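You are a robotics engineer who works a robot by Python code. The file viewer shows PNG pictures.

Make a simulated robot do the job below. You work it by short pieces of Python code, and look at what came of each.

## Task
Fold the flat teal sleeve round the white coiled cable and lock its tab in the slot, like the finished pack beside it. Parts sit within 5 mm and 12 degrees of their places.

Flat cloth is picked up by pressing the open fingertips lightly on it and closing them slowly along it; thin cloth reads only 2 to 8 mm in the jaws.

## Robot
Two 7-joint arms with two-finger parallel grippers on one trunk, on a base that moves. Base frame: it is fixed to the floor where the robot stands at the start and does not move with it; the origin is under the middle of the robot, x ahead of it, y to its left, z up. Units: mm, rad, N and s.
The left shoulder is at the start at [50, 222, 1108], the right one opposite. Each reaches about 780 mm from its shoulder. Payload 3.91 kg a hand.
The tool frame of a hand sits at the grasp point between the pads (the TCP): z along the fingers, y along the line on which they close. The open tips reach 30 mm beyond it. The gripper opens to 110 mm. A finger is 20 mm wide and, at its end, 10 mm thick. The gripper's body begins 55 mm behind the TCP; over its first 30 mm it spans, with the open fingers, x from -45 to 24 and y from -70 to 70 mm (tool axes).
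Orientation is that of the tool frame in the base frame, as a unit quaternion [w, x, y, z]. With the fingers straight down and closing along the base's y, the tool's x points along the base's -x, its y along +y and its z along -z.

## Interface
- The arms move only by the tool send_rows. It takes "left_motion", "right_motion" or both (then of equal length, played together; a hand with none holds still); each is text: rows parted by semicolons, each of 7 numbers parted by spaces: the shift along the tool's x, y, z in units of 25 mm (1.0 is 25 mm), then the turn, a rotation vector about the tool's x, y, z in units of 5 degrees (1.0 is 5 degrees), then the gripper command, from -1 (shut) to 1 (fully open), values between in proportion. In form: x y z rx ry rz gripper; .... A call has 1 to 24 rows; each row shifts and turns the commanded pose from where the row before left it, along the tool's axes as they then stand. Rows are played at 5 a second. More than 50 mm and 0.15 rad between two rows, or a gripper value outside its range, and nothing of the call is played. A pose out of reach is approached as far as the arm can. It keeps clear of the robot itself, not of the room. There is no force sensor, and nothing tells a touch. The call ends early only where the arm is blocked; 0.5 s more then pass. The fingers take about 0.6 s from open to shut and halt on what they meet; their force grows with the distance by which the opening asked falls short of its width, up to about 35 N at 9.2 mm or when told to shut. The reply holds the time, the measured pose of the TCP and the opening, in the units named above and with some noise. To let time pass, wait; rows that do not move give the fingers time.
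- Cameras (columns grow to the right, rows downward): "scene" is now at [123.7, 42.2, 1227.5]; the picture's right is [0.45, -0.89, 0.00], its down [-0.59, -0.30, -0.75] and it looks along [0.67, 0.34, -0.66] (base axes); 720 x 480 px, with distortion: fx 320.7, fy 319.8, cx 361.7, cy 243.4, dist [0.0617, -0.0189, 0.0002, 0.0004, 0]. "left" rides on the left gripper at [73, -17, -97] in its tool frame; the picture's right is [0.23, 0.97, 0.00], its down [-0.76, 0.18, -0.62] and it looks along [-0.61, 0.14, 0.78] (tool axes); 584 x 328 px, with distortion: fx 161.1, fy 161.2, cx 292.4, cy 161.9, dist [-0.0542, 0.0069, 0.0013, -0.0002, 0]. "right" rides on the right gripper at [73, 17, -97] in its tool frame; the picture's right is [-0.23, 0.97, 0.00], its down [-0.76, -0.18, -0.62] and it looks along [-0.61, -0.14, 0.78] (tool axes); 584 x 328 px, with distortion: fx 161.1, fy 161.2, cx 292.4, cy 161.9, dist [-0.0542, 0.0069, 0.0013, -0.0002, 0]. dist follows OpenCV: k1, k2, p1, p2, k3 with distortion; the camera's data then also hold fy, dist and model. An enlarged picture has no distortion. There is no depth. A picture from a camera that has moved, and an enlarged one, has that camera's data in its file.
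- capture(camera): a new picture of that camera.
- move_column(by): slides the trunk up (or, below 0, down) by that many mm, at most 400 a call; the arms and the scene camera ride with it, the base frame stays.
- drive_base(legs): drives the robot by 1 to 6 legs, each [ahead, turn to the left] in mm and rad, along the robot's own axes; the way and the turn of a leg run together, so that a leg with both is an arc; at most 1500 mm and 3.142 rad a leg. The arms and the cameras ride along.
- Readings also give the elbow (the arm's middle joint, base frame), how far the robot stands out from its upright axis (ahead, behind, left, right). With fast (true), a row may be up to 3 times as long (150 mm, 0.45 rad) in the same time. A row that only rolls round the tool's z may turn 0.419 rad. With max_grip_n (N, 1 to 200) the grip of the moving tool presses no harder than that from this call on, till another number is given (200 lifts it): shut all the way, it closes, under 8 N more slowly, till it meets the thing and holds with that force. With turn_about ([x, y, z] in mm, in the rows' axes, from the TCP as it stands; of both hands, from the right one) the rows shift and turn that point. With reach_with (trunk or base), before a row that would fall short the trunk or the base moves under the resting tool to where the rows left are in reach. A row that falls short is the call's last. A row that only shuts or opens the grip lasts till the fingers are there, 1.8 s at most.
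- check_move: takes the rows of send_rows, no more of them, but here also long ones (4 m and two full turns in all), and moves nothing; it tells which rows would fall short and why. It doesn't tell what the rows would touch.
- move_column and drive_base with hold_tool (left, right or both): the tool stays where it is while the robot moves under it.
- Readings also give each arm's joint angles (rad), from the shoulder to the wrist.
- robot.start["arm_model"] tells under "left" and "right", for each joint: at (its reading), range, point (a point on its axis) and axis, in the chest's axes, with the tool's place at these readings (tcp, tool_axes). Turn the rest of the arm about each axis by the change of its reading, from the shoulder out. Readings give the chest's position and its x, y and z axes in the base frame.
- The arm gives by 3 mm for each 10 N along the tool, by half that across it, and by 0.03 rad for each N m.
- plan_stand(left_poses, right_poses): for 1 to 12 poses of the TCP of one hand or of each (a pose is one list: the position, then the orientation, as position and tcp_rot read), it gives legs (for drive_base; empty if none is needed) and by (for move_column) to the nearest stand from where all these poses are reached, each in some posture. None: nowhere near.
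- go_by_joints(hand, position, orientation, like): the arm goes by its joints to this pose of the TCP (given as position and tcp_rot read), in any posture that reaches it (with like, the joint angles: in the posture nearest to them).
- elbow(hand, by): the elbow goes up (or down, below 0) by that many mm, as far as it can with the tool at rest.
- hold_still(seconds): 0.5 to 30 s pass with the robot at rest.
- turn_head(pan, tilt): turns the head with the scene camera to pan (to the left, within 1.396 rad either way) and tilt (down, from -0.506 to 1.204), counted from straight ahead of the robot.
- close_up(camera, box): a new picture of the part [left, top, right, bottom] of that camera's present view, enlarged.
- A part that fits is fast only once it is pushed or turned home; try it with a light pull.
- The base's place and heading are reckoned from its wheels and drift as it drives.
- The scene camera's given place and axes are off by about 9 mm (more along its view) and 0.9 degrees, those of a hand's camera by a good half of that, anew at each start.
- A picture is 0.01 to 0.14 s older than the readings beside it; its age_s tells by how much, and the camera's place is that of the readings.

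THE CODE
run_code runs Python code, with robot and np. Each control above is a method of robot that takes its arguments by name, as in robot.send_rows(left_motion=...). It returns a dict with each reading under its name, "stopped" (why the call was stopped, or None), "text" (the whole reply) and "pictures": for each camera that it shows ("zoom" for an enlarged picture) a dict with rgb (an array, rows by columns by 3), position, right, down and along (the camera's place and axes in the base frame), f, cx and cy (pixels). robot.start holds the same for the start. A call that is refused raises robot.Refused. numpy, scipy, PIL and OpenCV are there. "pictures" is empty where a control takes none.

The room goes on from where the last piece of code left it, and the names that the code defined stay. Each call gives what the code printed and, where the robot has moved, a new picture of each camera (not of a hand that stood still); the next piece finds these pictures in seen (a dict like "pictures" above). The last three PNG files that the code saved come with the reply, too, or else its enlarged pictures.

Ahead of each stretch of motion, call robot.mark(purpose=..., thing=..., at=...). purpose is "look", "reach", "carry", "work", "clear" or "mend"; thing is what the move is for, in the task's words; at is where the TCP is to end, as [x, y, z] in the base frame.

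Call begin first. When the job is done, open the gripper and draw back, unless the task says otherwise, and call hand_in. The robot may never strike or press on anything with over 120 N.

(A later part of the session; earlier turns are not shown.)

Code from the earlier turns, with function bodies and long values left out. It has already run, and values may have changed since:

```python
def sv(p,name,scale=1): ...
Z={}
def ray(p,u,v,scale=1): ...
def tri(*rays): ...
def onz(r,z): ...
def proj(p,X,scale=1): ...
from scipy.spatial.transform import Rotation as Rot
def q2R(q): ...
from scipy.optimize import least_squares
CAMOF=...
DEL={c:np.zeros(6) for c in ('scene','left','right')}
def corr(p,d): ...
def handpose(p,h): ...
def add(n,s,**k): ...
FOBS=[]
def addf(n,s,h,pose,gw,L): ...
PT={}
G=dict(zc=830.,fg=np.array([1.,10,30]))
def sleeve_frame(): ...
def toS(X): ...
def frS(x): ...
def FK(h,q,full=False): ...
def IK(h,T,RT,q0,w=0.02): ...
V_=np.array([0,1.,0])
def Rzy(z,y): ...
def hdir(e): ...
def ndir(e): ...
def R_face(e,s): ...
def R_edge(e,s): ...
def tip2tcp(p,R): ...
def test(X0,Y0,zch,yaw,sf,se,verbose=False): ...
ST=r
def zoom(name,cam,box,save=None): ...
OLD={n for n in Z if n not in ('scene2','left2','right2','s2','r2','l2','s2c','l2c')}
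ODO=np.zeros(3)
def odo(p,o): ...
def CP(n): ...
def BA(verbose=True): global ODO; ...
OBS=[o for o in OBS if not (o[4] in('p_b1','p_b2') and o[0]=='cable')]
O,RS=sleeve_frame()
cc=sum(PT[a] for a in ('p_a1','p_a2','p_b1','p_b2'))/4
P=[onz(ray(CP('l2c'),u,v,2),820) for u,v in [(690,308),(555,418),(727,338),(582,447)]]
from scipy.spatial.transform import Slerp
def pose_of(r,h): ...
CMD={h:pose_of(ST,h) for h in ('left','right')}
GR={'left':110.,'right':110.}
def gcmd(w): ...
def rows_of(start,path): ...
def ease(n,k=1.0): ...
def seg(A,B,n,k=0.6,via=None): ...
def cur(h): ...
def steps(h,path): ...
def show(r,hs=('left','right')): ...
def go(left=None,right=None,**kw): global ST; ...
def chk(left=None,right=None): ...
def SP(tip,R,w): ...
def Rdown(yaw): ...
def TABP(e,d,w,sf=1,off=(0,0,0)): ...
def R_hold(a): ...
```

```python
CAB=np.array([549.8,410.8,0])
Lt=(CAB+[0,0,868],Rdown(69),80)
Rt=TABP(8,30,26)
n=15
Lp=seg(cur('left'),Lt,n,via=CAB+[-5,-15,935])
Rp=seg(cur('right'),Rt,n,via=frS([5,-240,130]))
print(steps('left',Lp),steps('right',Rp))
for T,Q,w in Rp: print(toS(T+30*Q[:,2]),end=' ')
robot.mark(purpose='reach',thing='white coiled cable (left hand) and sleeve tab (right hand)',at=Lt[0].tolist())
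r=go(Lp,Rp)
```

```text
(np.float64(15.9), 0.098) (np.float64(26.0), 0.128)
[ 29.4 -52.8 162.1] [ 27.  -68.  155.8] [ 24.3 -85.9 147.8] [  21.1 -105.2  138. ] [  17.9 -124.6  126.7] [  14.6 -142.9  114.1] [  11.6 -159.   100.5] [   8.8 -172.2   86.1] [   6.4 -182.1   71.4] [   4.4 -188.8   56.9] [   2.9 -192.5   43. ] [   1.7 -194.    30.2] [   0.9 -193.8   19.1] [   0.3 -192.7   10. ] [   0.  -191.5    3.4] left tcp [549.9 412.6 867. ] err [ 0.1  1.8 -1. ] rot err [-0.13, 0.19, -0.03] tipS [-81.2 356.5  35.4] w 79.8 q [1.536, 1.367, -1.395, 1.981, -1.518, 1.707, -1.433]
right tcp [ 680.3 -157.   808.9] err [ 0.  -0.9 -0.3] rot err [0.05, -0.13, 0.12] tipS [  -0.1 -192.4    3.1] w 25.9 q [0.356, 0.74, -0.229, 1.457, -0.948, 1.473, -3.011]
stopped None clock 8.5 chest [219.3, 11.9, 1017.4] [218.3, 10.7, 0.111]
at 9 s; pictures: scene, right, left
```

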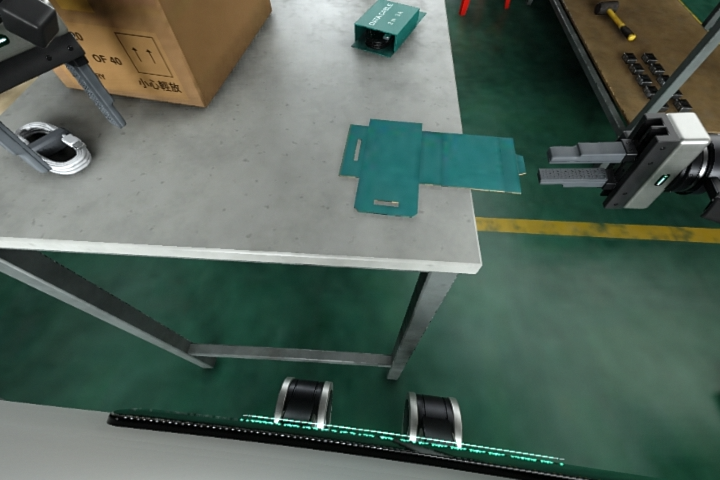

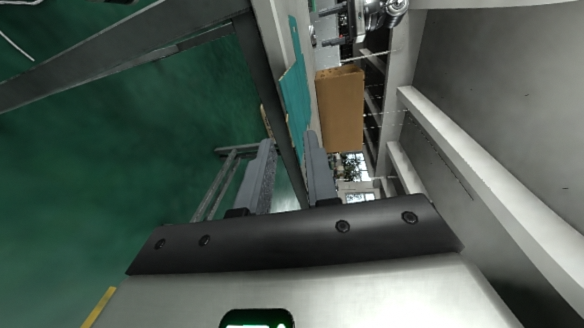

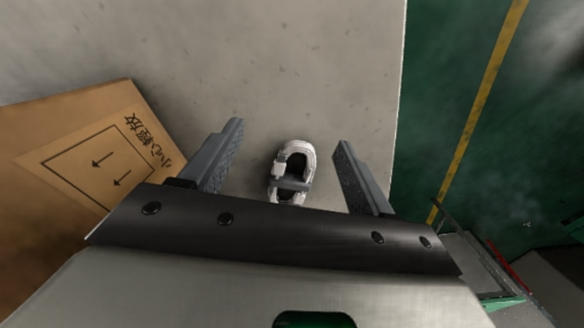

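```python
for c in ('scene','left','right'): Z[c+'3']=seen[c];CAMOF[c+'3']=c
zoom('l3','left',[210,110,375,210],2)
zoom('r3','right',[215,55,375,165],2)
zoom('s3','scene',[490,125,610,205],1.5)
HP3={h:handpose(Z[h+'3'],h) for h in ('left','right')}
for h in HP3: print(HP3[h][1],pose_of(ST,h)[0])
for a in ('p_a1','p_a2','p_b1','p_b2'): print(a,proj(CP('l3'),PT[a],2))
for a in ('p_Fn','p_Ff','p_Tn','p_Tf'): print(a,proj(CP('r3'),PT[a],2),proj(CP('s3'),PT[a],1.5))
def tips(h,pose,gw): 
    R,t=pose;return np.array([[sx*G['fg'][1],sy*(gw/2+G['fg'][0]),G['fg'][2]] for sy in (-1,1) for sx in (-1,1)])@R.T+t
print(proj(CP('l3'),tips('left',HP3['left'],80),2),proj(CP('r3'),tips('right',HP3['right'],26),2),proj(CP('s3'),tips('right',HP3['right'],26),1.5),sep='\n')
```

```text
[550.9 413.4 867.3] [549.9 412.6 867. ]
[ 679.8 -156.5  808.7] [ 680.3 -157.   808.9]
p_a1 [[652.8 360.2]]
p_a2 [[602.2 351. ]]
p_b1 [[ 473.9 -269.4]]
p_b2 [[ 549.5 -249.2]]
p_Fn [[494.5 146.3]] [[297.  610.8]]
p_Ff [[621.7 648.1]] [[217.8 118.7]]
p_Tn [[538.8 391.7]] [[334.6 431.9]]
p_Tf [[578.4 543.9]] [[310.3 283.2]]
[[262.2 198.3]
 [268.6  65.1]
 [835.9 310.2]
 [890.1 197.5]]
[[483.  601.5]
 [446.9 500.8]
 [651.3 570.4]
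 [628.7 464. ]]
[[444.6 386.3]
 [464.5 482.1]
 [508.  241.9]
 [530.7 339.6]]
at 9 s; pictures: l3.png, r3.png, s3.png
```

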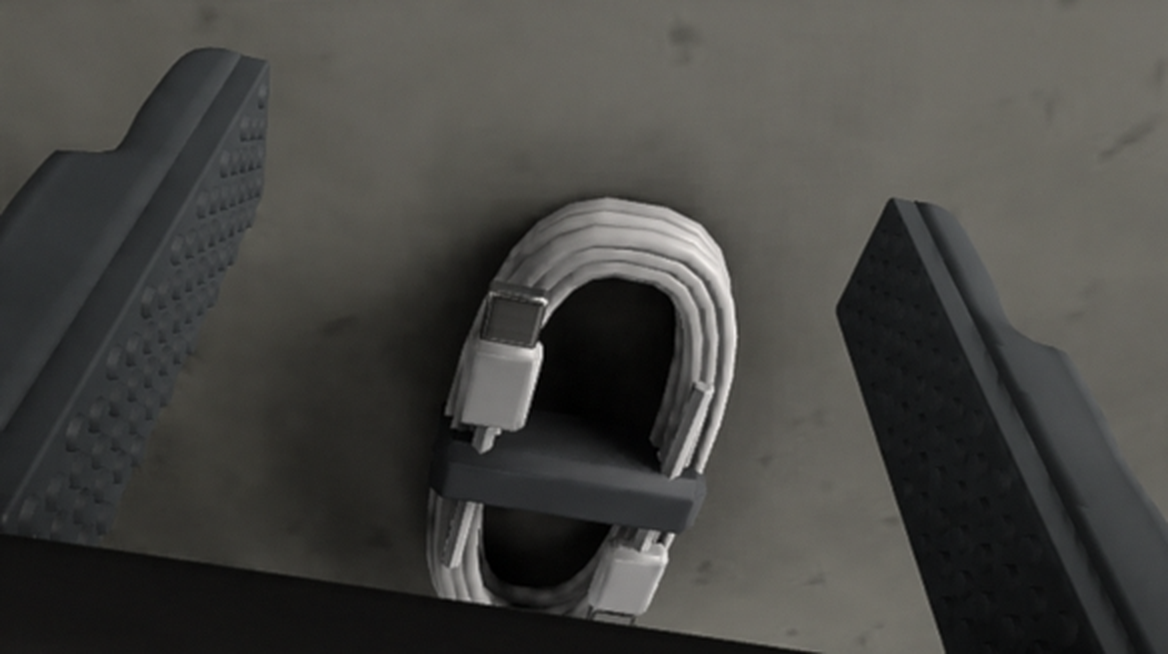

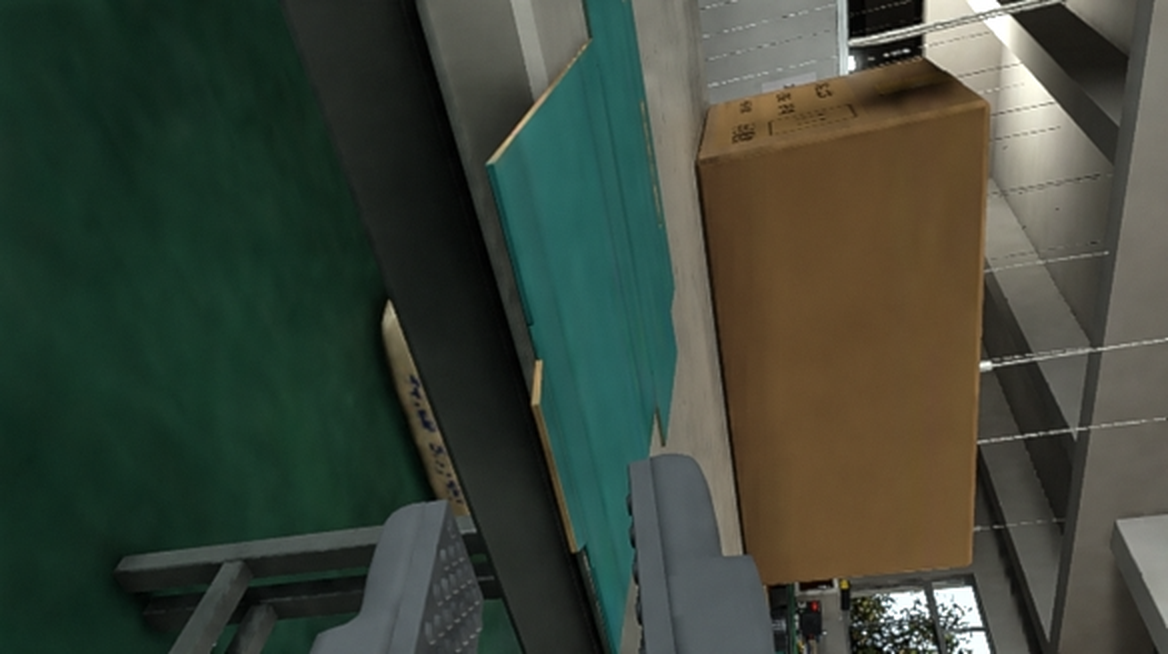

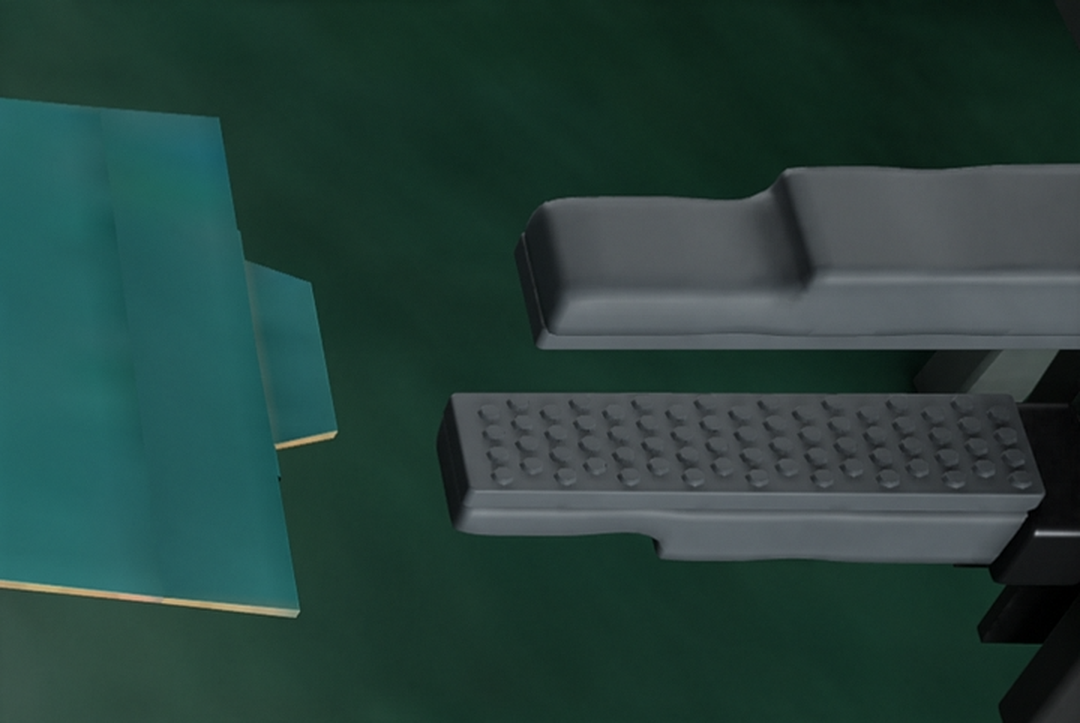

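```python
zoom('s3c','scene',[0,105,110,185],1.5)
for u,v,z in [(490,292,816.7),(549,300,816.7)]: print(onz(ray(CP('l3'),u,v,2),z))
for u,v in [(447,470),(443,494),(691,504),(686,531)]: print(onz(ray(CP('l3'),u,v,2),818.3))
for u,v in [(595,611),(636,616)]: print(onz(ray(CP('l3'),u,v,2),816.7))
print('box',onz(ray(CP('left3'),131,78),800),onz(ray(CP('scene3'),205,107),800),onz(ray(CP('scene2'),205,107),800))
```

```text
[569.7 442.2 816.7]
[560.  445.2 816.7]
[585.6 481.3 818.3]
[587.8 487.7 818.3]
[539.8 497.4 818.3]
[541.4 505.2 818.3]
[563.3 530.6 816.7]
[554.5 533.7 816.7]
box [692.3 348.  800. ] [693.7 350.  800. ] [696.6 352.7 800. ]
at 9 s; pictures: s3c.png
```

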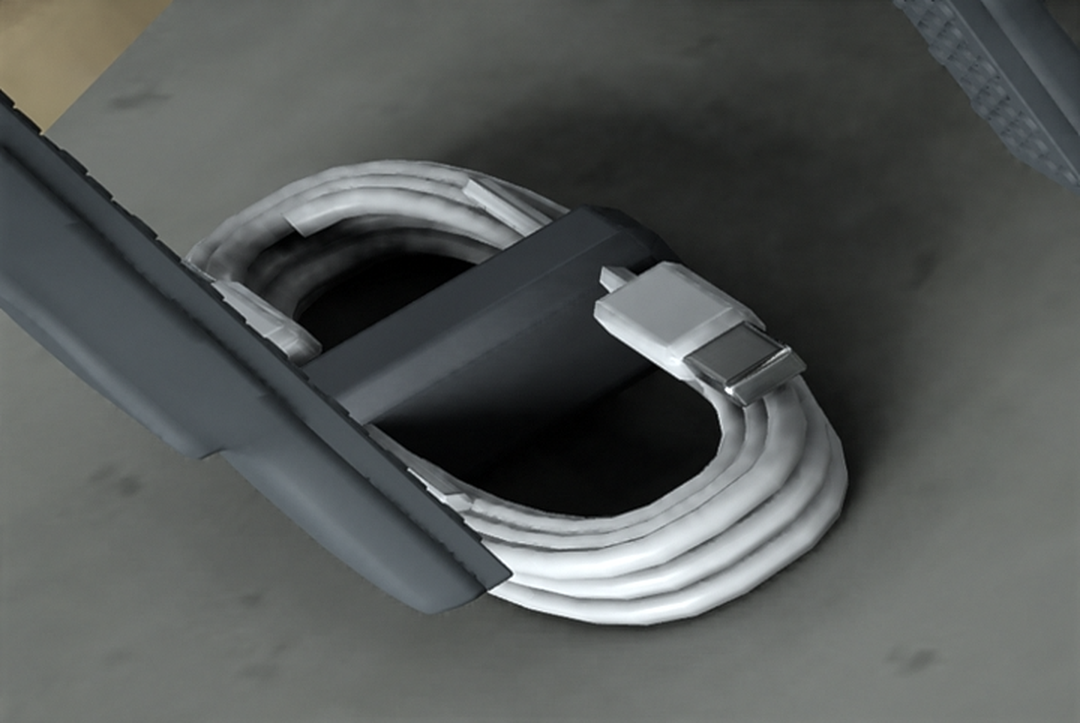

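```python
add('r3',2,p_Fn=(496,165),p_Tn=(540,405),p_Tf=(578,550),c_Sn=(591,42))
add('s3',1.5,p_Fn=(299,610),p_Ff=(219,117),p_Tn=(336,431),p_Tf=(311,283))
add('s3c',1.5,p_n1=(790,347),p_n2=(729,385))
add('l3',2,p_n1=(490,292),p_n2=(549,300))
addf('r3',2,'right',HP3['right'],25.9,[(1,-1,446,501),(-1,-1,482,599),(1,1,629,464)])
addf('s3',1.5,'right',HP3['right'],25.9,[(-1,-1,453,394),(1,-1,469,491),(1,1,540,348),(-1,1,515,250)])
addf('l3',2,'left',HP3['left'],79.8,[(1,-1,269,60),(-1,-1,264,196),(1,1,891,198),(-1,1,836,311)])
addf('s3c',1.5,'left',HP3['left'],79.8,[(1,1,513,574)])
EP={n:0 for n in OLD};EP.update({n:2 for n in ('scene2','left2','right2','s2','r2','l2','s2c','l2c')});EP.update({n:3 for n in ('scene3','left3','right3','s3','r3','l3','s3c')})
HOFF={}
def shift(p,d):
    q=dict(p);q['position']=np.array(p['position'])+d;return q
def CP(n,off=True):
    p=corr(Z[n],DEL[CAMOF[n]])
    if off: p=shift(p,HOFF.get((CAMOF[n],EP.get(n)),np.zeros(3)))
    return odo(p,ODO) if n in OLD else p
def BA(verbose=True,sh=0.8):
    global ODO
    names=sorted({o[4] for o in OBS})
    x0=list(np.concatenate([DEL[c] for c in ('scene','left','right')]))+[G['zc']]+list(G['fg'])+list(ODO)
    idx={};hidx={}
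    pics={o[0] for o in OBS}|{o[0] for o in FOBS}
    for k in sorted({(CAMOF[n],EP[n]) for n in pics}|{(o[2],EP[o[0]]) for o in FOBS}):
        hidx[k]=len(x0);x0+=list(HOFF.get(k,np.zeros(3)))
    for a in names:
        if a not in PT:
            o=[o for o in OBS if o[4]==a]
            PT[a]=onz(ray(CP(o[0][0]),o[0][2],o[0][3],o[0][1]),G['zc'])
        k=2 if a.startswith('c_') else 3
        idx[a]=(len(x0),k);x0+=list(PT[a][:k])
    def unpack(x):
        D={c:x[6*i:6*i+6] for i,c in enumerate(('scene','left','right'))}
        P={a:(np.r_[x[i:i+2],x[18]] if k==2 else x[i:i+3]) for a,(i,k) in idx.items()}
        return D,P,{k:x[i:i+3] for k,i in hidx.items()}
    def res(x):
        D,P,H=unpack(x);r=[];cp={};cf={}
        for n in pics:
            cf[n]=shift(corr(Z[n],D[CAMOF[n]]),H[(CAMOF[n],EP[n])]);cp[n]=odo(cf[n],x[22:25]) if n in OLD else cf[n]
        for n,s,u,v,a in OBS:
            r+=list((proj(cp[n],P[a],s)[0]-[u,v])/(1.2+0.0004*Z[n]['f']*s)/(1.5 if n in OLD else 1))
        for n,s,h,(R,t),gw,sx,sy,u,v in FOBS:
            X=R@np.array([sx*x[20],sy*(gw/2+x[19]),x[21]])+t+H[(h,EP[n])]
            r+=list((proj(cf[n],X,s)[0]-[u,v])/(1.2+0.0007*Z[n]['f']*s))
        for c in D:
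            k=1 if c=='scene' else 0.55
            r+=list(D[c][:3]/(7*k))+list(D[c][3:]/(0.012*k))
        for k in H: r+=list(H[k]/sh)
        r+=[(x[19]-1)/1.5,(x[20]-10)/0.5,(x[21]-30)/0.3,x[22]/5,x[23]/5,x[24]/0.01]
        return np.array(r)
    s=least_squares(res,np.array(x0),loss='soft_l1',x_scale='jac',max_nfev=20)
    D,P,H=unpack(s.x);DEL.update({c:D[c].copy() for c in D});PT.update(P);HOFF.update(H);G['zc']=s.x[18];G['fg']=s.x[19:22];ODO=s.x[22:25].copy()
    cov=np.linalg.pinv(s.jac.T@s.jac)
    if verbose:
        for c in D: print(c,D[c][:3],np.degrees(D[c][3:]).round(2).tolist())
        print(H)
        print('zc',G['zc'],'+-',np.sqrt(cov[18,18]),'finger',G['fg'],'odo',ODO[:2],np.degrees(ODO[2]),'rms',np.sqrt(np.mean(s.fun**2)))
        f=s.fun
        for i,o in enumerate(OBS+FOBS):
            if np.hypot(*f[2*i:2*i+2])>2: print('  big',o[0],o[4] if i<len(OBS) else o[5:],f[2*i:2*i+2])
    return s
BA()
O,RS=sleeve_frame();print(O,np.degrees(np.arctan2(RS[1,0],RS[0,0])))
for a in ('p_Fn','p_Ff','p_Tn','p_Tf','c_Wno','c_Wfo'): print(a,toS(PT[a]))
for a in ('p_a1','p_a2','p_b1','p_b2','p_n1','p_n2'): print(a,PT[a])
P=[onz(ray(CP('l3'),u,v,2),PT['p_n1'][2]+1.7) for u,v in [(447,470),(443,494),(691,504),(686,531)]];print(P,np.mean(P,0))
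cc=sum(PT[a] for a in ('p_a1','p_a2','p_b1','p_b2'))/4
print(cc+(PT['p_n1']+PT['p_n2']-PT['p_b1']-PT['p_b2'])/2)
```

```text
scene [-0.   9.7  3.2] [-0.84, 0.52, 0.28]
left [ 0.2 -0.7  7.4] [0.17, 0.28, -0.23]
right [ 3.1 -4.6  2.6] [0.08, -0.11, -0.42]
{('left', 0): array([-0.1, -0.1,  0.2]), ('left', 2): array([-0.7,  0.1,  0.3]), ('left', 3): array([-0.2, -0.1, -0.3]), ('right', 0): array([ 1. ,  0.6, -0.2]), ('right', 2): array([1.4, 0.3, 0.2]), ('right', 3): array([-0.8, -0.5, -0. ]), ('scene', 0): array([-0.7, -0.4, -0.2]), ('scene', 2): array([ 0.5,  0. , -0.2]), ('scene', 3): array([0.2, 0.2, 0.1])}
zc 801.5402510448488 +- 0.63481805607086 finger [ 1.1  9.7 29.9] odo [-0.1  0.5] -0.3018536970679616 rms 0.5238167982577169
  big sl_l c_E3 [-2.4  0.6]
  big r_cab p_b2 [2.3 0.4]
  big l_cab p_b2 [-0.1  2.2]
[662.2  65.  801.5] 5.197481439490631
p_Fn [ -50.  -161.3    0.4]
p_Ff [  49.  -161.2    0.8]
p_Tn [ -15.1 -170.8    0.2]
p_Tf [  14.7 -170.9    0.3]
c_Wno [-49.6  64.5   0. ]
c_Wfo [49.7 64.5  0. ]
p_a1 [542.1 460.  817.5]
p_a2 [550.8 456.8 817.4]
p_b1 [554.7 360.5 816.9]
p_b2 [545.9 363.6 817.1]
p_n1 [569.2 441.7 816.6]
p_n2 [559.7 443.8 817.5]
[array([584.9, 480.4, 818.3]), array([587.1, 486.8, 818.3]), array([539.3, 496.2, 818.3]), array([540.9, 504. , 818.3])] [563.  491.9 818.3]
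[562.5 490.9 817.2]
at 9 s; pictures: none, as the robot has not moved
```

```python
CAB=np.array([562.8,491.5,0])
Lt=(CAB+[0,0,834.5],Rdown(70.3),78)
Lp=seg(cur('left'),Lt,8,via=CAB+[-1,-4,876])
print(steps('left',Lp))
robot.mark(purpose='reach',thing='white coiled cable',at=Lt[0].tolist())
r=go(Lp)
zoom('l4','left',[200,95,385,215],2)
```

```text
(np.float64(17.3), 0.004)
left tcp [563.9 492.1 833.9] err [ 1.1  0.6 -0.6] rot err [0.23, -0.12, 0.0] tipS [-59.1 434.4   2.4] w 77.9 q [1.45, 1.412, -1.414, 1.742, -1.587, 1.613, -1.7]
right tcp [ 680.3 -157.   809. ] err [ 0.  -0.9 -0.2] rot err [0.05, -0.12, 0.28] tipS [  -2.1 -193.     3.3] w 25.9 q [0.358, 0.742, -0.23, 1.457, -0.948, 1.473, -3.011]
stopped None clock 10.7 chest [219.3, 11.9, 1017.4] [218.4, 10.7, 0.111]
at 11 s; pictures: scene, left, l4.png
```

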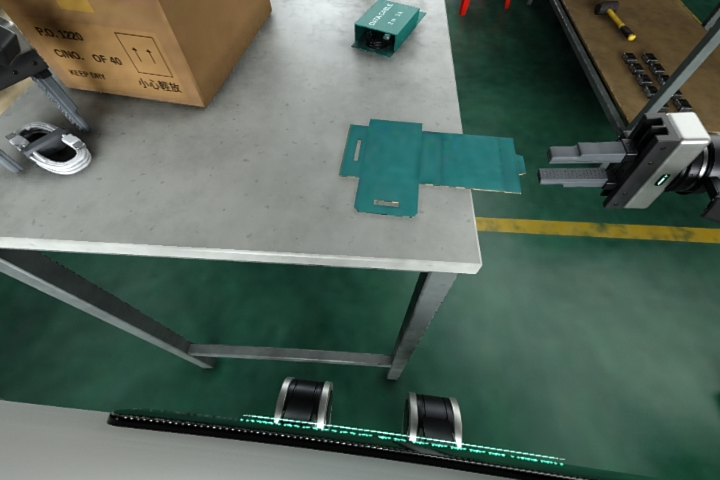

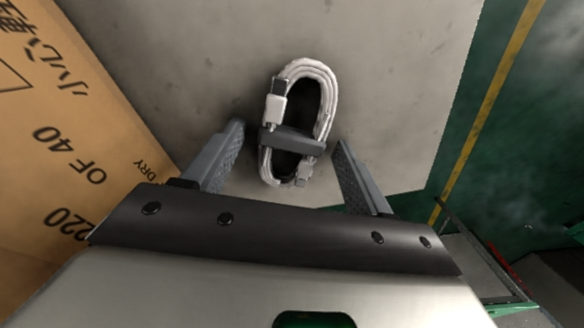

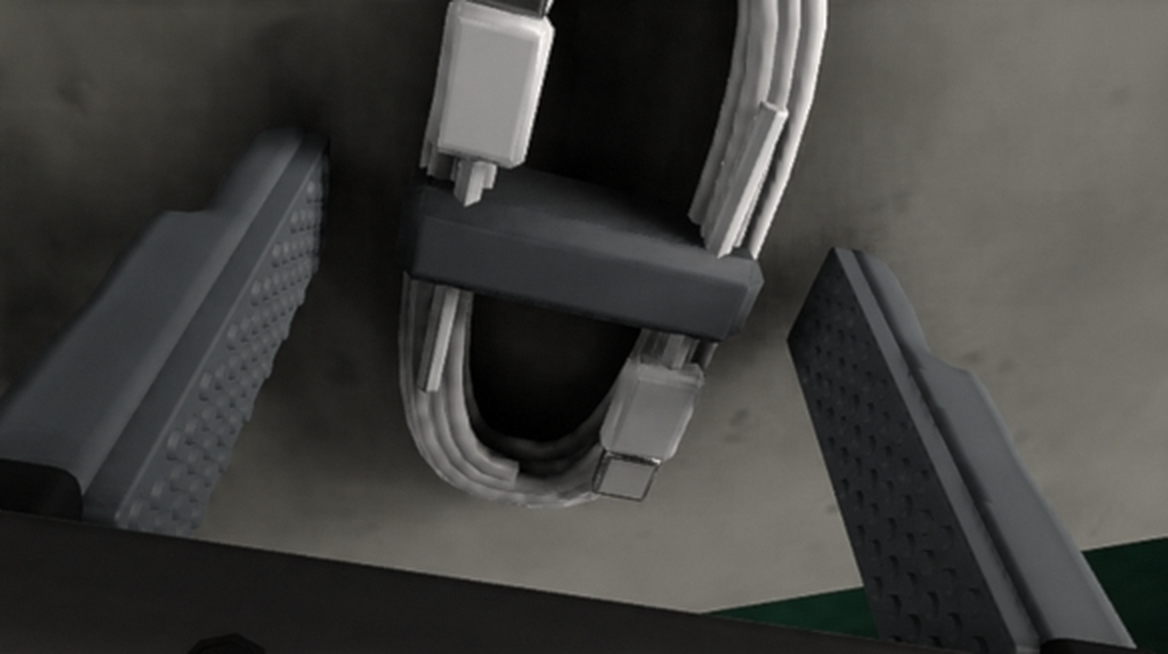

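```python
robot.mark(purpose='reach',thing='white coiled cable',at=CMD['left'][0].tolist())
T,Q,w=cur('left')
r=go([(T,Q,0)],max_grip_n=15)
wc=r['left_gripper_width']
if 42<wc<60:
    Lt=SP([0,0,22],R_face(90,1),0)
    A=cur('left');n=18
    # cubic path: up, over, down
    P0,P3=A[0],Lt[0];P1=P0+[0,-30,75];P2=P3+[-15,60,55]
    sl=Slerp([0,1],Rot.from_matrix([A[1],Lt[1]]));Lp=[]
    for s in ease(n,0.5):
        s=min(s,1)
        Lp.append(((1-s)**3*P0+3*s*(1-s)**2*P1+3*s*s*(1-s)*P2+s**3*P3,sl(s).as_matrix(),0))
    print(steps('left',Lp));print([np.round(p[0]).astype(int).tolist() for p in Lp])
    robot.mark(purpose='carry',thing='white coiled cable',at=SP([0,0,4.5],R_face(90,1),0)[0].tolist())
    r=go(Lp)
```

```text
left tcp [563.9 491.9 834. ] err [ 1.1  0.4 -0.5] rot err [0.23, -0.12, -0.09] tipS [-59.1 434.2   2.5] w 54.0 q [1.45, 1.412, -1.414, 1.742, -1.587, 1.613, -1.7]
right tcp [ 680.3 -156.9  809. ] err [ 0.  -0.8 -0.2] rot err [0.05, -0.12, 0.28] tipS [  -2.1 -192.9    3.3] w 25.9 q [0.358, 0.742, -0.23, 1.457, -0.948, 1.473, -3.011]
stopped None clock 12.3 chest [219.2, 11.9, 1017.4] [218.4, 10.7, 0.111]
(np.float64(41.9), 0.081)
[[563, 488, 841], [564, 481, 849], [566, 469, 858], [569, 453, 866], [574, 430, 874], [581, 401, 881], [588, 368, 887], [597, 330, 891], [607, 289, 893], [617, 249, 893], [626, 209, 891], [635, 174, 887], [643, 142, 882], [649, 117, 877], [654, 96, 871], [658, 82, 864], [661, 71, 859], [662, 65, 854]]
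left tcp [664.2  66.7 849.6] err [ 2.   1.7 -3.9] rot err [-0.0, -0.0, -0.15] tipS [ 2.2  1.6 18.1] w 54.0 q [1.571, 0.237, -1.487, 1.513, -1.576, 1.655, -1.89]
right tcp [ 680.4 -156.9  808.7] err [ 0.1 -0.8 -0.5] rot err [0.05, -0.12, 0.28] tipS [  -2.  -192.9    3. ] w 25.9 q [0.358, 0.742, -0.229, 1.461, -0.948, 1.473, -3.007]
stopped None clock 16.3 chest [219.4, 10.8, 1015.0] [218.4, 10.7, 0.111]
at 16 s; pictures: scene, left
```

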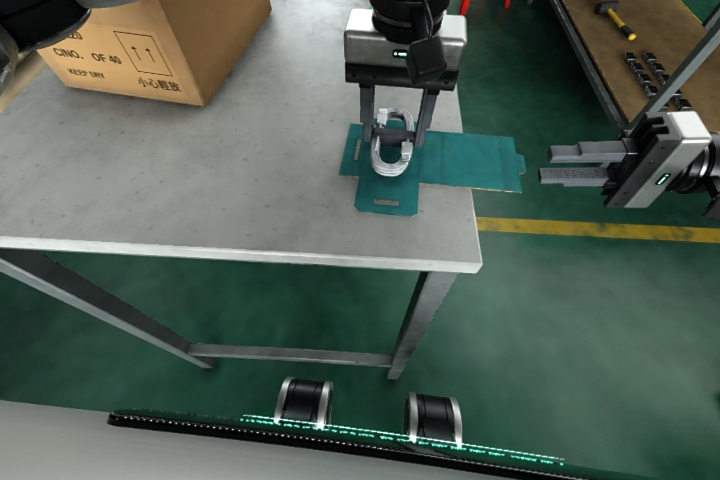

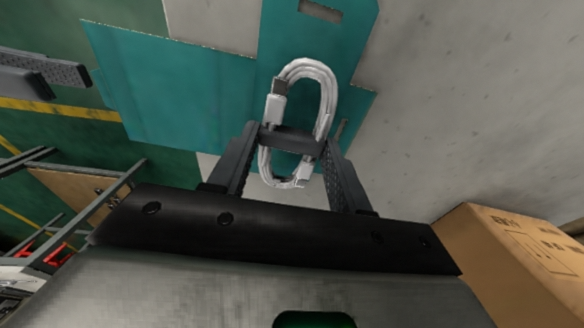

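```python
def snap(k):
    for c in seen:
        if c in ('scene','left','right'): Z[c+str(k)]=seen[c];CAMOF[c+str(k)]=c
zoom('l5','left',[215,0,415,200],2)
zoom('s5','scene',[325,90,465,225],1.5)
HP5=handpose(Z['l5'],'left');print(HP5[1],toS(HP5[1]+30*HP5[0][:,2]))
print(toS(handpose(seen['left'],'left')[1]))
for a in ('c_Sn','c_Wno','c_Wnr','c_Hfl','c_Hfr','c_Bfr','c_Bfl'): print(a,proj(CP('l5'),PT[a],2),proj(CP('s5'),PT[a],1.5))
print(proj(CP('s5'),tips('left',HP5,54),1.5))
```

```text
[663.8  66.6 851.3] [ 1.7  1.5 19.7]
[ 1.7  1.5 49.7]
c_Sn [[392.1 210.7]] [[671.9 491.9]]
c_Wno [[773.9 316. ]] [[236.5 446.6]]
c_Wnr [[685.3 291.2]] [[345.9 458.2]]
c_Hfl [[655.6  94.1]] [[428.9 579.8]]
c_Hfr [[521.2  48.5]] [[561.2 594.3]]
c_Bfr [[366.5 562. ]] [[687.5 172.2]]
c_Bfl [[555.5 594.5]] [[407.1 145.9]]
[[646.4 243. ]
 [642.3 297.6]
 [415.7 220.7]
 [406.  274.2]]
at 16 s; pictures: l5.png, s5.png
```

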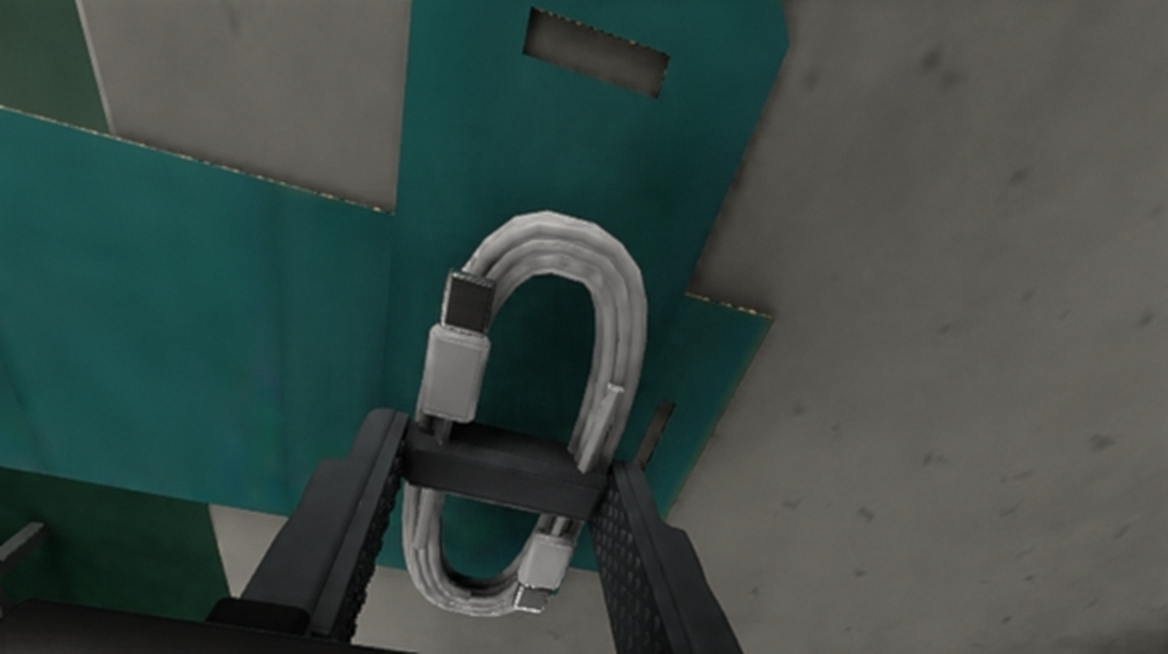

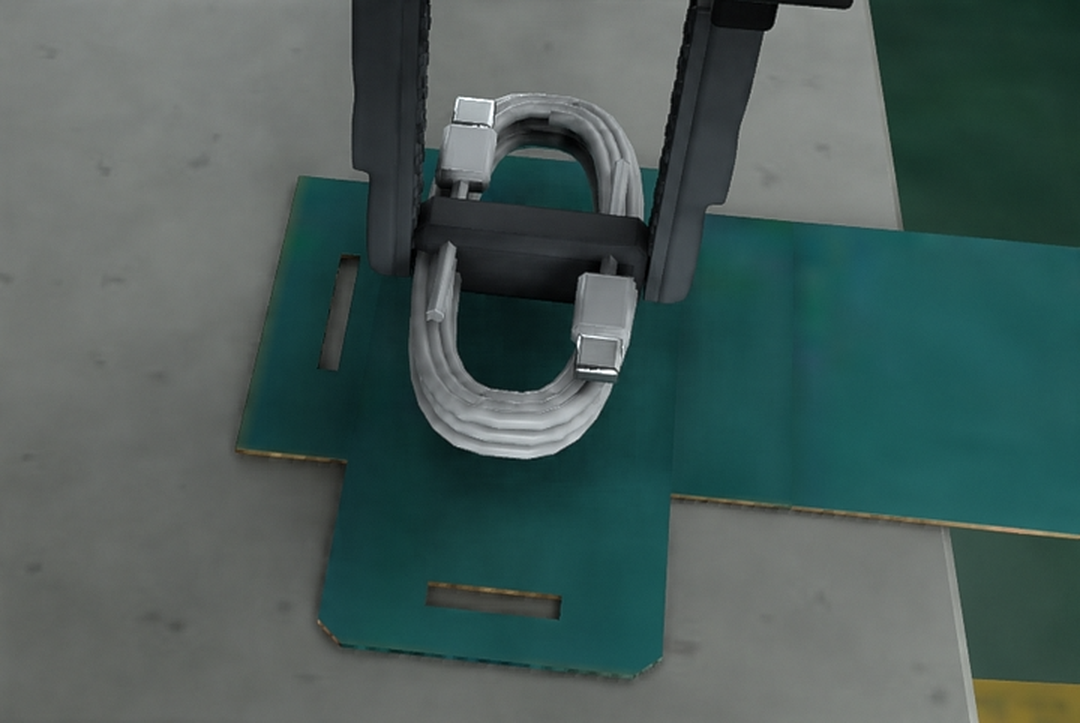

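```python
EP.update(l5=5,s5=5)
add('l5',2,c_Sn=(394,214),c_Wno=(773,319),c_Wnr=(686,294),c_Hfl=(657,97),c_Hfr=(523,52),c_Hnr=(531,8),c_Hnl=(670,54),c_E1=(789,42),p_hb1=(449,276),p_hb2=(495,284),p_ha2=(516,609),p_ha1=(541,613))
add('s5',1.5,c_Sn=(672,494),c_Wno=(236,449),c_Wnr=(346,460),c_Hfl=(428,582),c_Hfr=(562,595),c_Wfo=(299,176),p_hb1=(619,366),p_hb2=(575,363),p_ha1=(455,97),p_ha2=(495,100))
addf('s5',1.5,'left',HP5,54,[(1,-1,643,300),(1,1,408,276)])
BA()
O,RS=sleeve_frame();print(O,np.degrees(np.arctan2(RS[1,0],RS[0,0])))
P=[toS(PT[a]) for a in ('p_ha1','p_ha2','p_hb1','p_hb2')];print(P,np.mean(P,0))
print('tip',toS(HP5[1]+30*HP5[0][:,2]+HOFF[('left',5)]))
```

```text
scene [0.  9.6 3.3] [-0.84, 0.52, 0.26]
left [ 0.1 -0.7  7.3] [0.15, 0.29, -0.24]
right [ 3.1 -4.7  2.6] [0.06, -0.11, -0.43]
{('left', 0): array([-0.1, -0.1,  0.1]), ('left', 2): array([-0.6,  0.3,  0.2]), ('left', 3): array([-0.2, -0.1, -0.3]), ('left', 5): array([-0.1, -0.4,  0.3]), ('right', 0): array([ 1.1,  0.7, -0.2]), ('right', 2): array([1.6, 0.4, 0.2]), ('right', 3): array([-0.5, -0.5, -0.2]), ('scene', 0): array([-0.8, -0.5, -0.2]), ('scene', 2): array([ 0.4,  0. , -0.1]), ('scene', 3): array([0.1, 0.2, 0.1]), ('scene', 5): array([ 0.4,  0.1, -0.1])}
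zc 801.3097143508252 +- 0.5873245329637056 finger [ 1.1  9.7 29.9] odo [-0.2  0.5] -0.29890539627128965 rms 0.7384632130263091
  big sl_l c_E3 [-2.4  0.6]
  big r_cab p_b2 [2.3 0.5]
  big l_cab p_b2 [-0.2  2.2]
  big l5 p_ha2 [-8.1  2.8]
  big l5 p_ha1 [-5.6  2.5]
[662.5  65.1 801.3] 5.21294258806058
[array([60.1, 25.4, 19.7]), array([61.5, 15.1, 18.8]), array([-46.2, -21.3,  33.7]), array([-46.9, -12. ,  34. ])] [ 7.1  1.8 26.5]
tip [ 1.2  1.  20.3]
at 16 s; pictures: none, as the robot has not moved
```

```python
OBS=[o for o in OBS if o[4] not in('p_ha1','p_ha2')]
BA()
O,RS=sleeve_frame();print(O,np.degrees(np.arctan2(RS[1,0],RS[0,0])))
zb=PT['p_hb1'][2];print(toS(PT['p_hb1']),toS(PT['p_hb2']))
for u,v in [(455,97),(495,100)]: print('s',toS(onz(ray(CP('s5'),u,v,1.5),zb)))
for u,v in [(516,609),(541,613)]: print('l',toS(onz(ray(CP('l5'),u,v,2),zb)))
for u,v in [(432,197),(427,223),(642,217),(640,243)]: print('strap s',toS(onz(ray(CP('s5'),u,v,1.5),zb+1.7)))
for u,v in [(411,452),(407,482),(602,490),(592,517)]: print('strap l',toS(onz(ray(CP('l5'),u,v,2),zb+1.7)))
zoom('l5b','left',[270,150,330,200],2)
zoom('s5b','scene',[365,100,425,185],1.5)
```

```text
scene [-0.   9.6  3.3] [-0.82, 0.52, 0.27]
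left [ 0.1 -0.8  7.3] [0.15, 0.3, -0.24]
right [ 3.1 -4.7  2.6] [0.06, -0.1, -0.42]
{('left', 0): array([-0.1, -0.1,  0.2]), ('left', 2): array([-0.6,  0.2,  0.3]), ('left', 3): array([-0.1, -0.1, -0.2]), ('left', 5): array([-0.3, -0.4,  0.1]), ('right', 0): array([ 1.1,  0.6, -0.2]), ('right', 2): array([1.6, 0.4, 0.2]), ('right', 3): array([-0.6, -0.4, -0.1]), ('scene', 0): array([-0.8, -0.5, -0.3]), ('scene', 2): array([ 0.3,  0. , -0.2]), ('scene', 3): array([0.1, 0.2, 0.1]), ('scene', 5): array([0.3, 0. , 0.1])}
zc 801.439534212656 +- 0.5803684645067869 finger [ 1.1  9.7 29.8] odo [-0.2  0.5] -0.2996262634234791 rms 0.5217043676227882
  big sl_l c_E3 [-2.4  0.6]
  big r_cab p_b2 [2.3 0.5]
  big l_cab p_b2 [-0.2  2.2]
[662.4  65.1 801.4] 5.209660127413271
[-46.3 -21.2  34. ] [-47.1 -12.   34.3]
s [41.4 23.8 34. ]
s [41.6 13.9 34. ]
l [42.4 14.4 34. ]
l [42.4 22.7 34. ]
strap s [ 1.4 25.  35.7]
strap s [-7.8 25.2 35.7]
strap s [  1.2 -23.8  35.7]
strap s [ -7.9 -23.8  35.7]
strap l [ -6.8 -23.9  35.7]
strap l [  1.9 -24.   35.7]
strap l [-7.1 24.8 35.7]
strap l [ 1.6 25.1 35.7]
at 16 s; pictures: l5b.png, s5b.png
```

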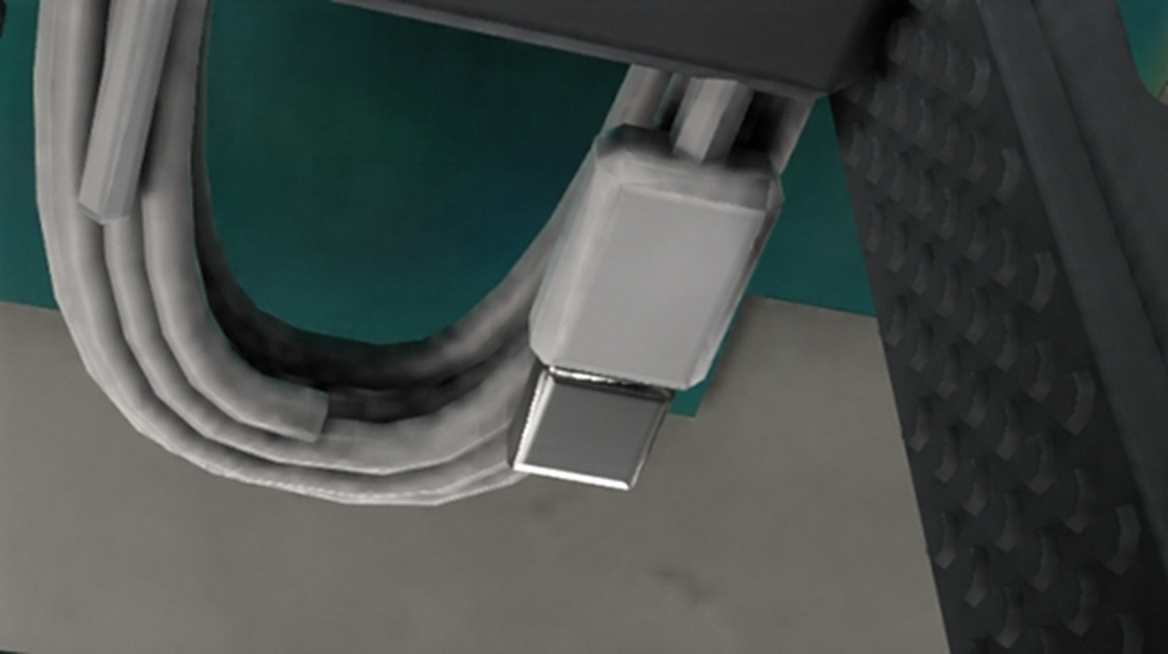

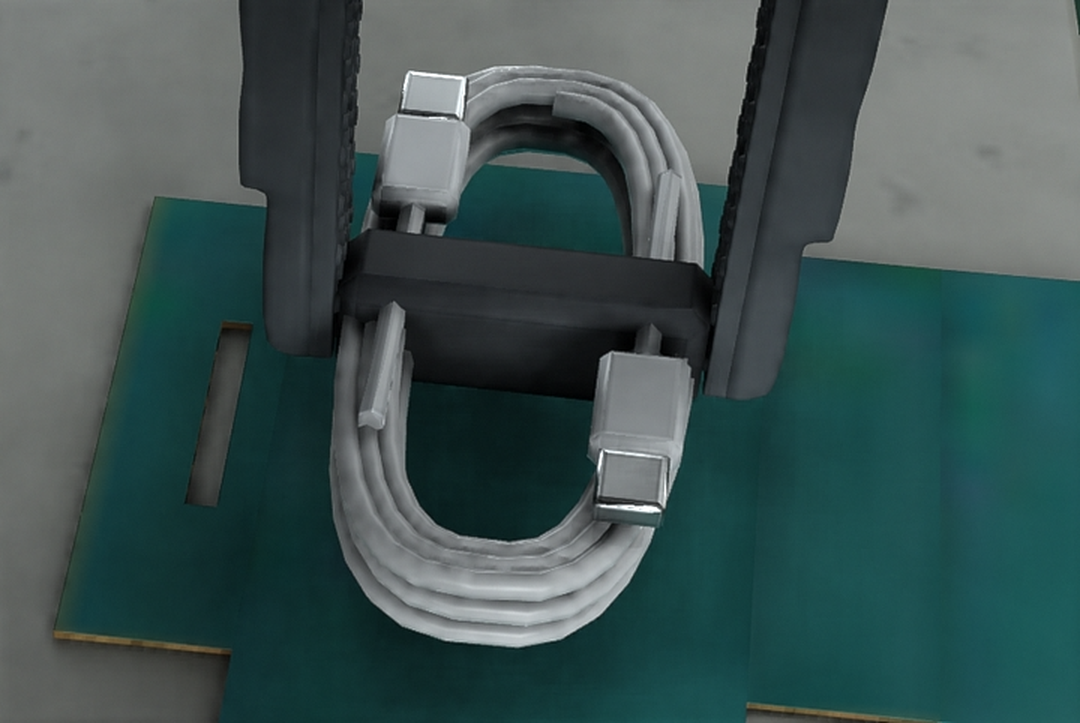

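```python
T,Q,w=cur('left')
Lt=(T+RS@np.array([2.6,-0.7,-17.3]),Q,0)
robot.mark(purpose='carry',thing='white coiled cable',at=Lt[0].tolist())
r=go(seg(cur('left'),Lt,4,k=0.8,via=T+RS@np.array([2.6,-0.7,-8])))
robot.mark(purpose='clear',thing='white coiled cable',at=Lt[0].tolist())
r=go([(Lt[0],Q,70)])
```

```text
left tcp [665.8  65.4 835. ] err [ 1.   0.9 -1.2] rot err [0.01, -0.11, -0.04] tipS [ 3.4 -0.   3.6] w 54.0 q [1.545, 0.237, -1.506, 1.506, -1.602, 1.627, -1.897]
right tcp [ 680.3 -156.9  808.8] err [ 0.  -0.8 -0.4] rot err [0.05, -0.12, 0.28] tipS [  -2.4 -193.     3.2] w 25.9 q [0.358, 0.742, -0.229, 1.461, -0.948, 1.473, -3.007]
stopped None clock 17.5 chest [219.2, 10.8, 1015.0] [218.4, 10.7, 0.111]
left tcp [666.   65.3 834.3] err [ 1.2  0.8 -1.9] rot err [0.01, -0.11, -0.15] tipS [ 3.6 -0.1  2.9] w 69.9 q [1.545, 0.237, -1.508, 1.508, -1.604, 1.625, -1.897]
right tcp [ 680.4 -156.9  808.7] err [ 0.1 -0.8 -0.5] rot err [0.05, -0.12, 0.28] tipS [  -2.3 -193.     3.1] w 25.9 q [0.358, 0.742, -0.229, 1.461, -0.948, 1.473, -3.007]
stopped None clock 18.1 chest [219.3, 10.8, 1014.9] [218.4, 10.7, 0.111]
at 18 s; pictures: scene, left
```

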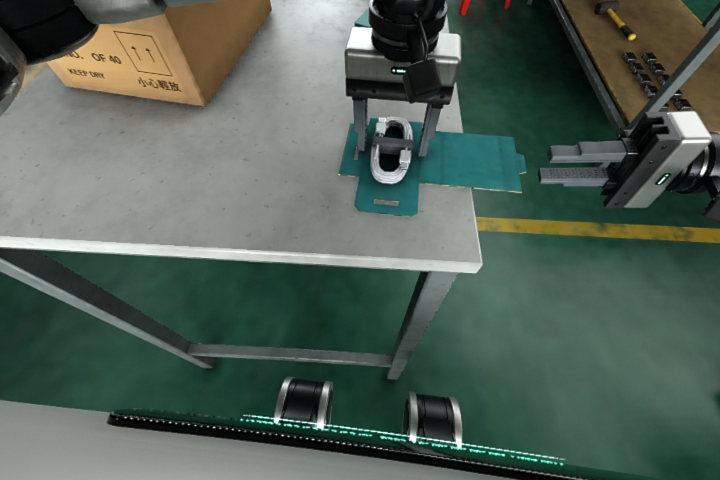

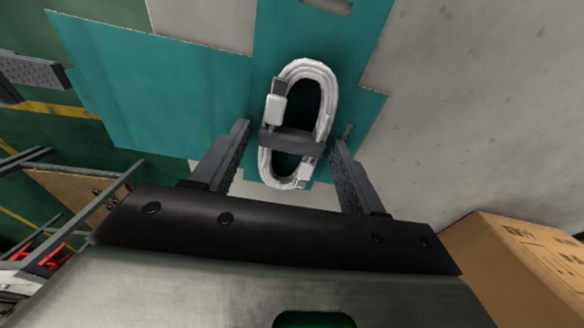

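```python
def tipS(p): return toS(p[0]+30*p[1][:,2])
def bez(A,B,c1,c2,n,k=0.5,wf=None,rf=None):
    # cubic path of the fingertips' middle, in the sleeve's frame
    P0,P3=tipS(A),tipS(B);c1=np.array(c1,float);c2=np.array(c2,float)
    sl=Slerp([0,1],Rot.from_matrix([A[1],B[1]]));out=[]
    for s in ease(n,k):
        s=min(s,1);p=(1-s)**3*P0+3*s*(1-s)**2*c1+3*s*s*(1-s)*c2+s**3*P3
        Q=sl(float(np.clip(rf(s) if rf else s,0,1))).as_matrix();f=np.clip(wf(s) if wf else s,0,1)
        out.append((frS(p)-30*Q[:,2],Q,A[2]*(1-f)+B[2]*f))
    return out
Lt=SP([-71,0,12.5],R_hold(45),0)
Lp=bez(cur('left'),Lt,[-5,0,50],[-78,0,50],11,wf=lambda s:(s-0.35)/0.45)
print(steps('left',Lp));print([(np.round(tipS(p)).astype(int).tolist(),round(p[2])) for p in Lp])
robot.mark(purpose='reach',thing='teal sleeve (hold its base down)',at=Lt[0].tolist())
r=go(Lp)
zoom('l6','left',[170,40,420,200],2)
zoom('s6','scene',[325,100,465,225],1.5)
print(toS(handpose(Z['l6'],'left')[1]+30*handpose(Z['l6'],'left')[0][:,2]))
```

```text
(np.float64(15.3), 0.092)
[([1, -1, 12], 70), ([-4, -1, 20], 70), ([-11, 0, 28], 70), ([-21, 0, 35], 70), ([-33, 0, 39], 56), ([-46, 0, 40], 38), ([-57, 0, 37], 20), ([-65, 0, 32], 4), ([-70, 0, 25], 0), ([-71, 0, 18], 0), ([-71, 0, 13], 0)]
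left tcp [571.1  56.9 834.6] err [ 0.5  0.2 -0.6] rot err [-0.24, 0.02, 0.15] tipS [-70.5   0.1  11.9] w 38.2 q [1.653, 0.195, -1.82, 2.297, -2.347, 1.747, -1.038]
right tcp [ 680.4 -156.9  808.7] err [ 0.1 -0.8 -0.5] rot err [0.05, -0.12, 0.28] tipS [  -2.3 -193.     3.1] w 25.9 q [0.358, 0.74, -0.229, 1.459, -0.949, 1.473, -3.009]
stopped None clock 20.8 chest [219.4, 10.8, 1015.5] [218.4, 10.7, 0.111]
[-69.7   0.7  11. ]
at 22 s; pictures: scene, left, l6.png, s6.png
```

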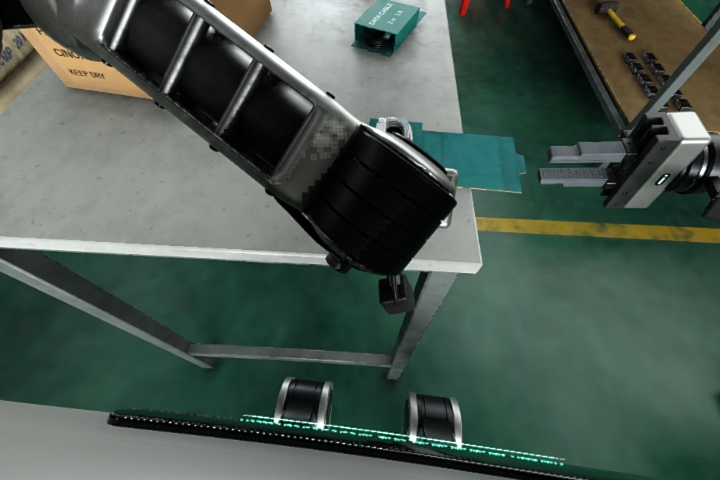

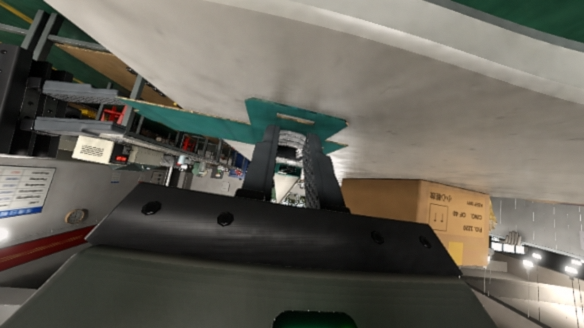

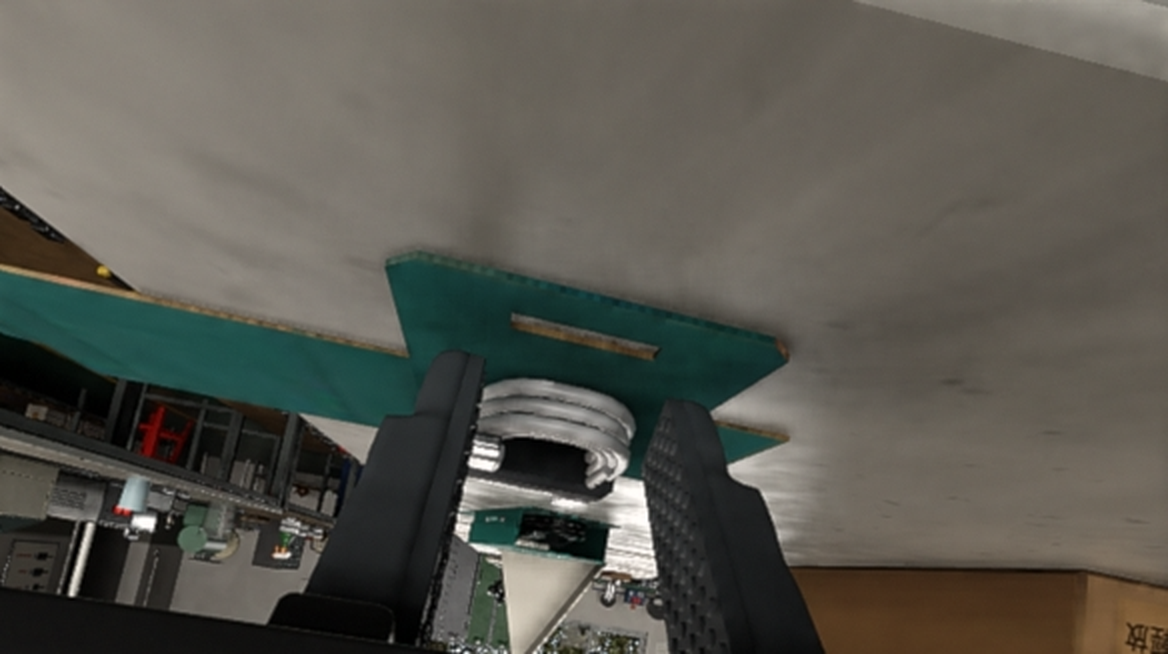

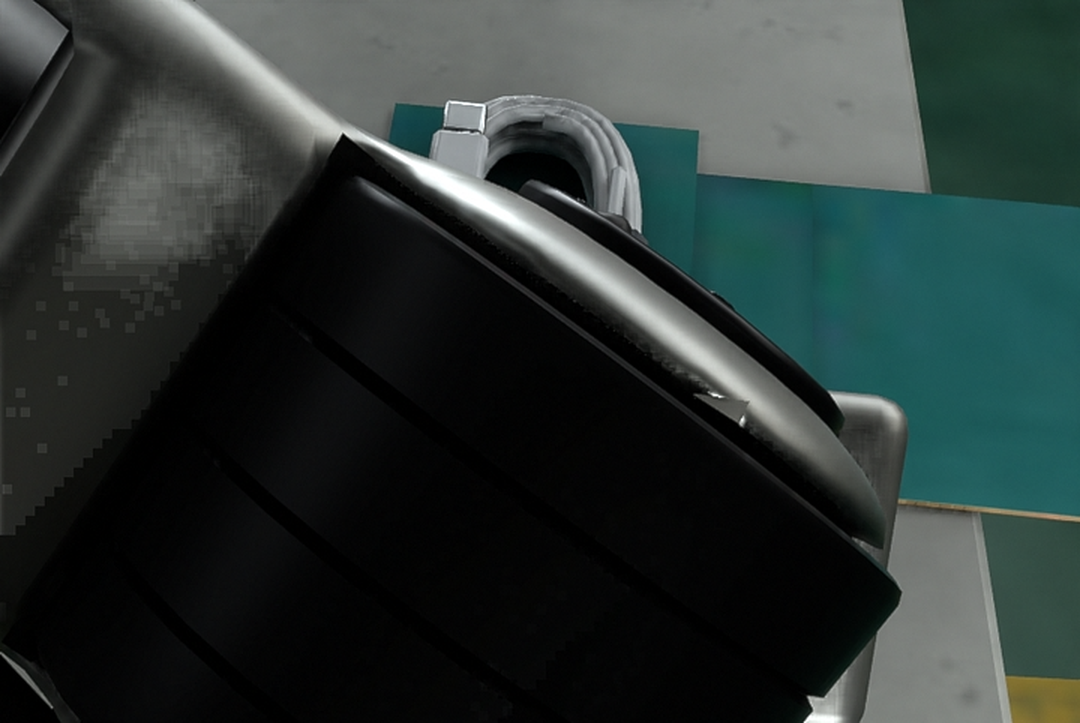

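```python
EP.update(l6=6,s6=6)
add('l6',2,c_Sn=(409,358),c_Wno=(789,440),c_E4=(386,268),c_E3=(417,259),c_E2=(776,345),c_E1=(787,361),c_Hfr=(511,330),c_Hfl=(654,361))
add('s6',1.5,c_Bfl=(395,103),c_Bfr=(698,130),c_Sf=(696,174))
BA()
O,RS=sleeve_frame();print(O,np.degrees(np.arctan2(RS[1,0],RS[0,0])))
HP6=handpose(Z['l6'],'left');print('tip',toS(HP6[1]+30*HP6[0][:,2]+HOFF[('left',6)]))
for u,v in [(445,100),(487,102)]: print('s',toS(onz(ray(CP('s6'),u,v,1.5),O[2]+17)))
r=robot.capture(camera='left');print(r['text'])
print(ST['left_elbow'])
```

```text
scene [0.2 9.5 3.3] [-0.82, 0.51, 0.28]
left [ 0.1 -0.7  7.2] [0.14, 0.31, -0.22]
right [ 3.1 -4.6  2.5] [0.05, -0.09, -0.41]
{('left', 0): array([-0.1, -0.1,  0.1]), ('left', 2): array([-0.5,  0.2,  0.3]), ('left', 3): array([-0.1, -0.1, -0.2]), ('left', 5): array([-0. , -0.4, -0. ]), ('left', 6): array([-0.6,  0.3,  0.6]), ('right', 0): array([ 1.1,  0.6, -0.2]), ('right', 2): array([1.7, 0.3, 0.1]), ('right', 3): array([-0.4, -0.5, -0.2]), ('scene', 0): array([-0.9, -0.4, -0.2]), ('scene', 2): array([ 0.4,  0.1, -0.2]), ('scene', 3): array([0.1, 0.3, 0.1]), ('scene', 5): array([0.2, 0.1, 0.1]), ('scene', 6): array([ 0. , -0.2,  0. ])}
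zc 801.3367837042658 +- 0.5526678341587171 finger [ 1.1  9.7 29.8] odo [-0.2  0.4] -0.2994181617285495 rms 0.5258887560885636
  big sl_l c_E3 [-2.5  0.6]
  big r_cab p_b2 [2.3 0.5]
  big l_cab p_b2 [-0.2  2.2]
[662.6  65.  801.3] 5.2207063764005195
tip [-70.4   1.1  11.7]
s [46.1 23.9 17. ]
s [46.7 13.9 17. ]
taken
[532.8, 306.5, 1035.0]
at 22 s; pictures: none, as the robot has not moved
```

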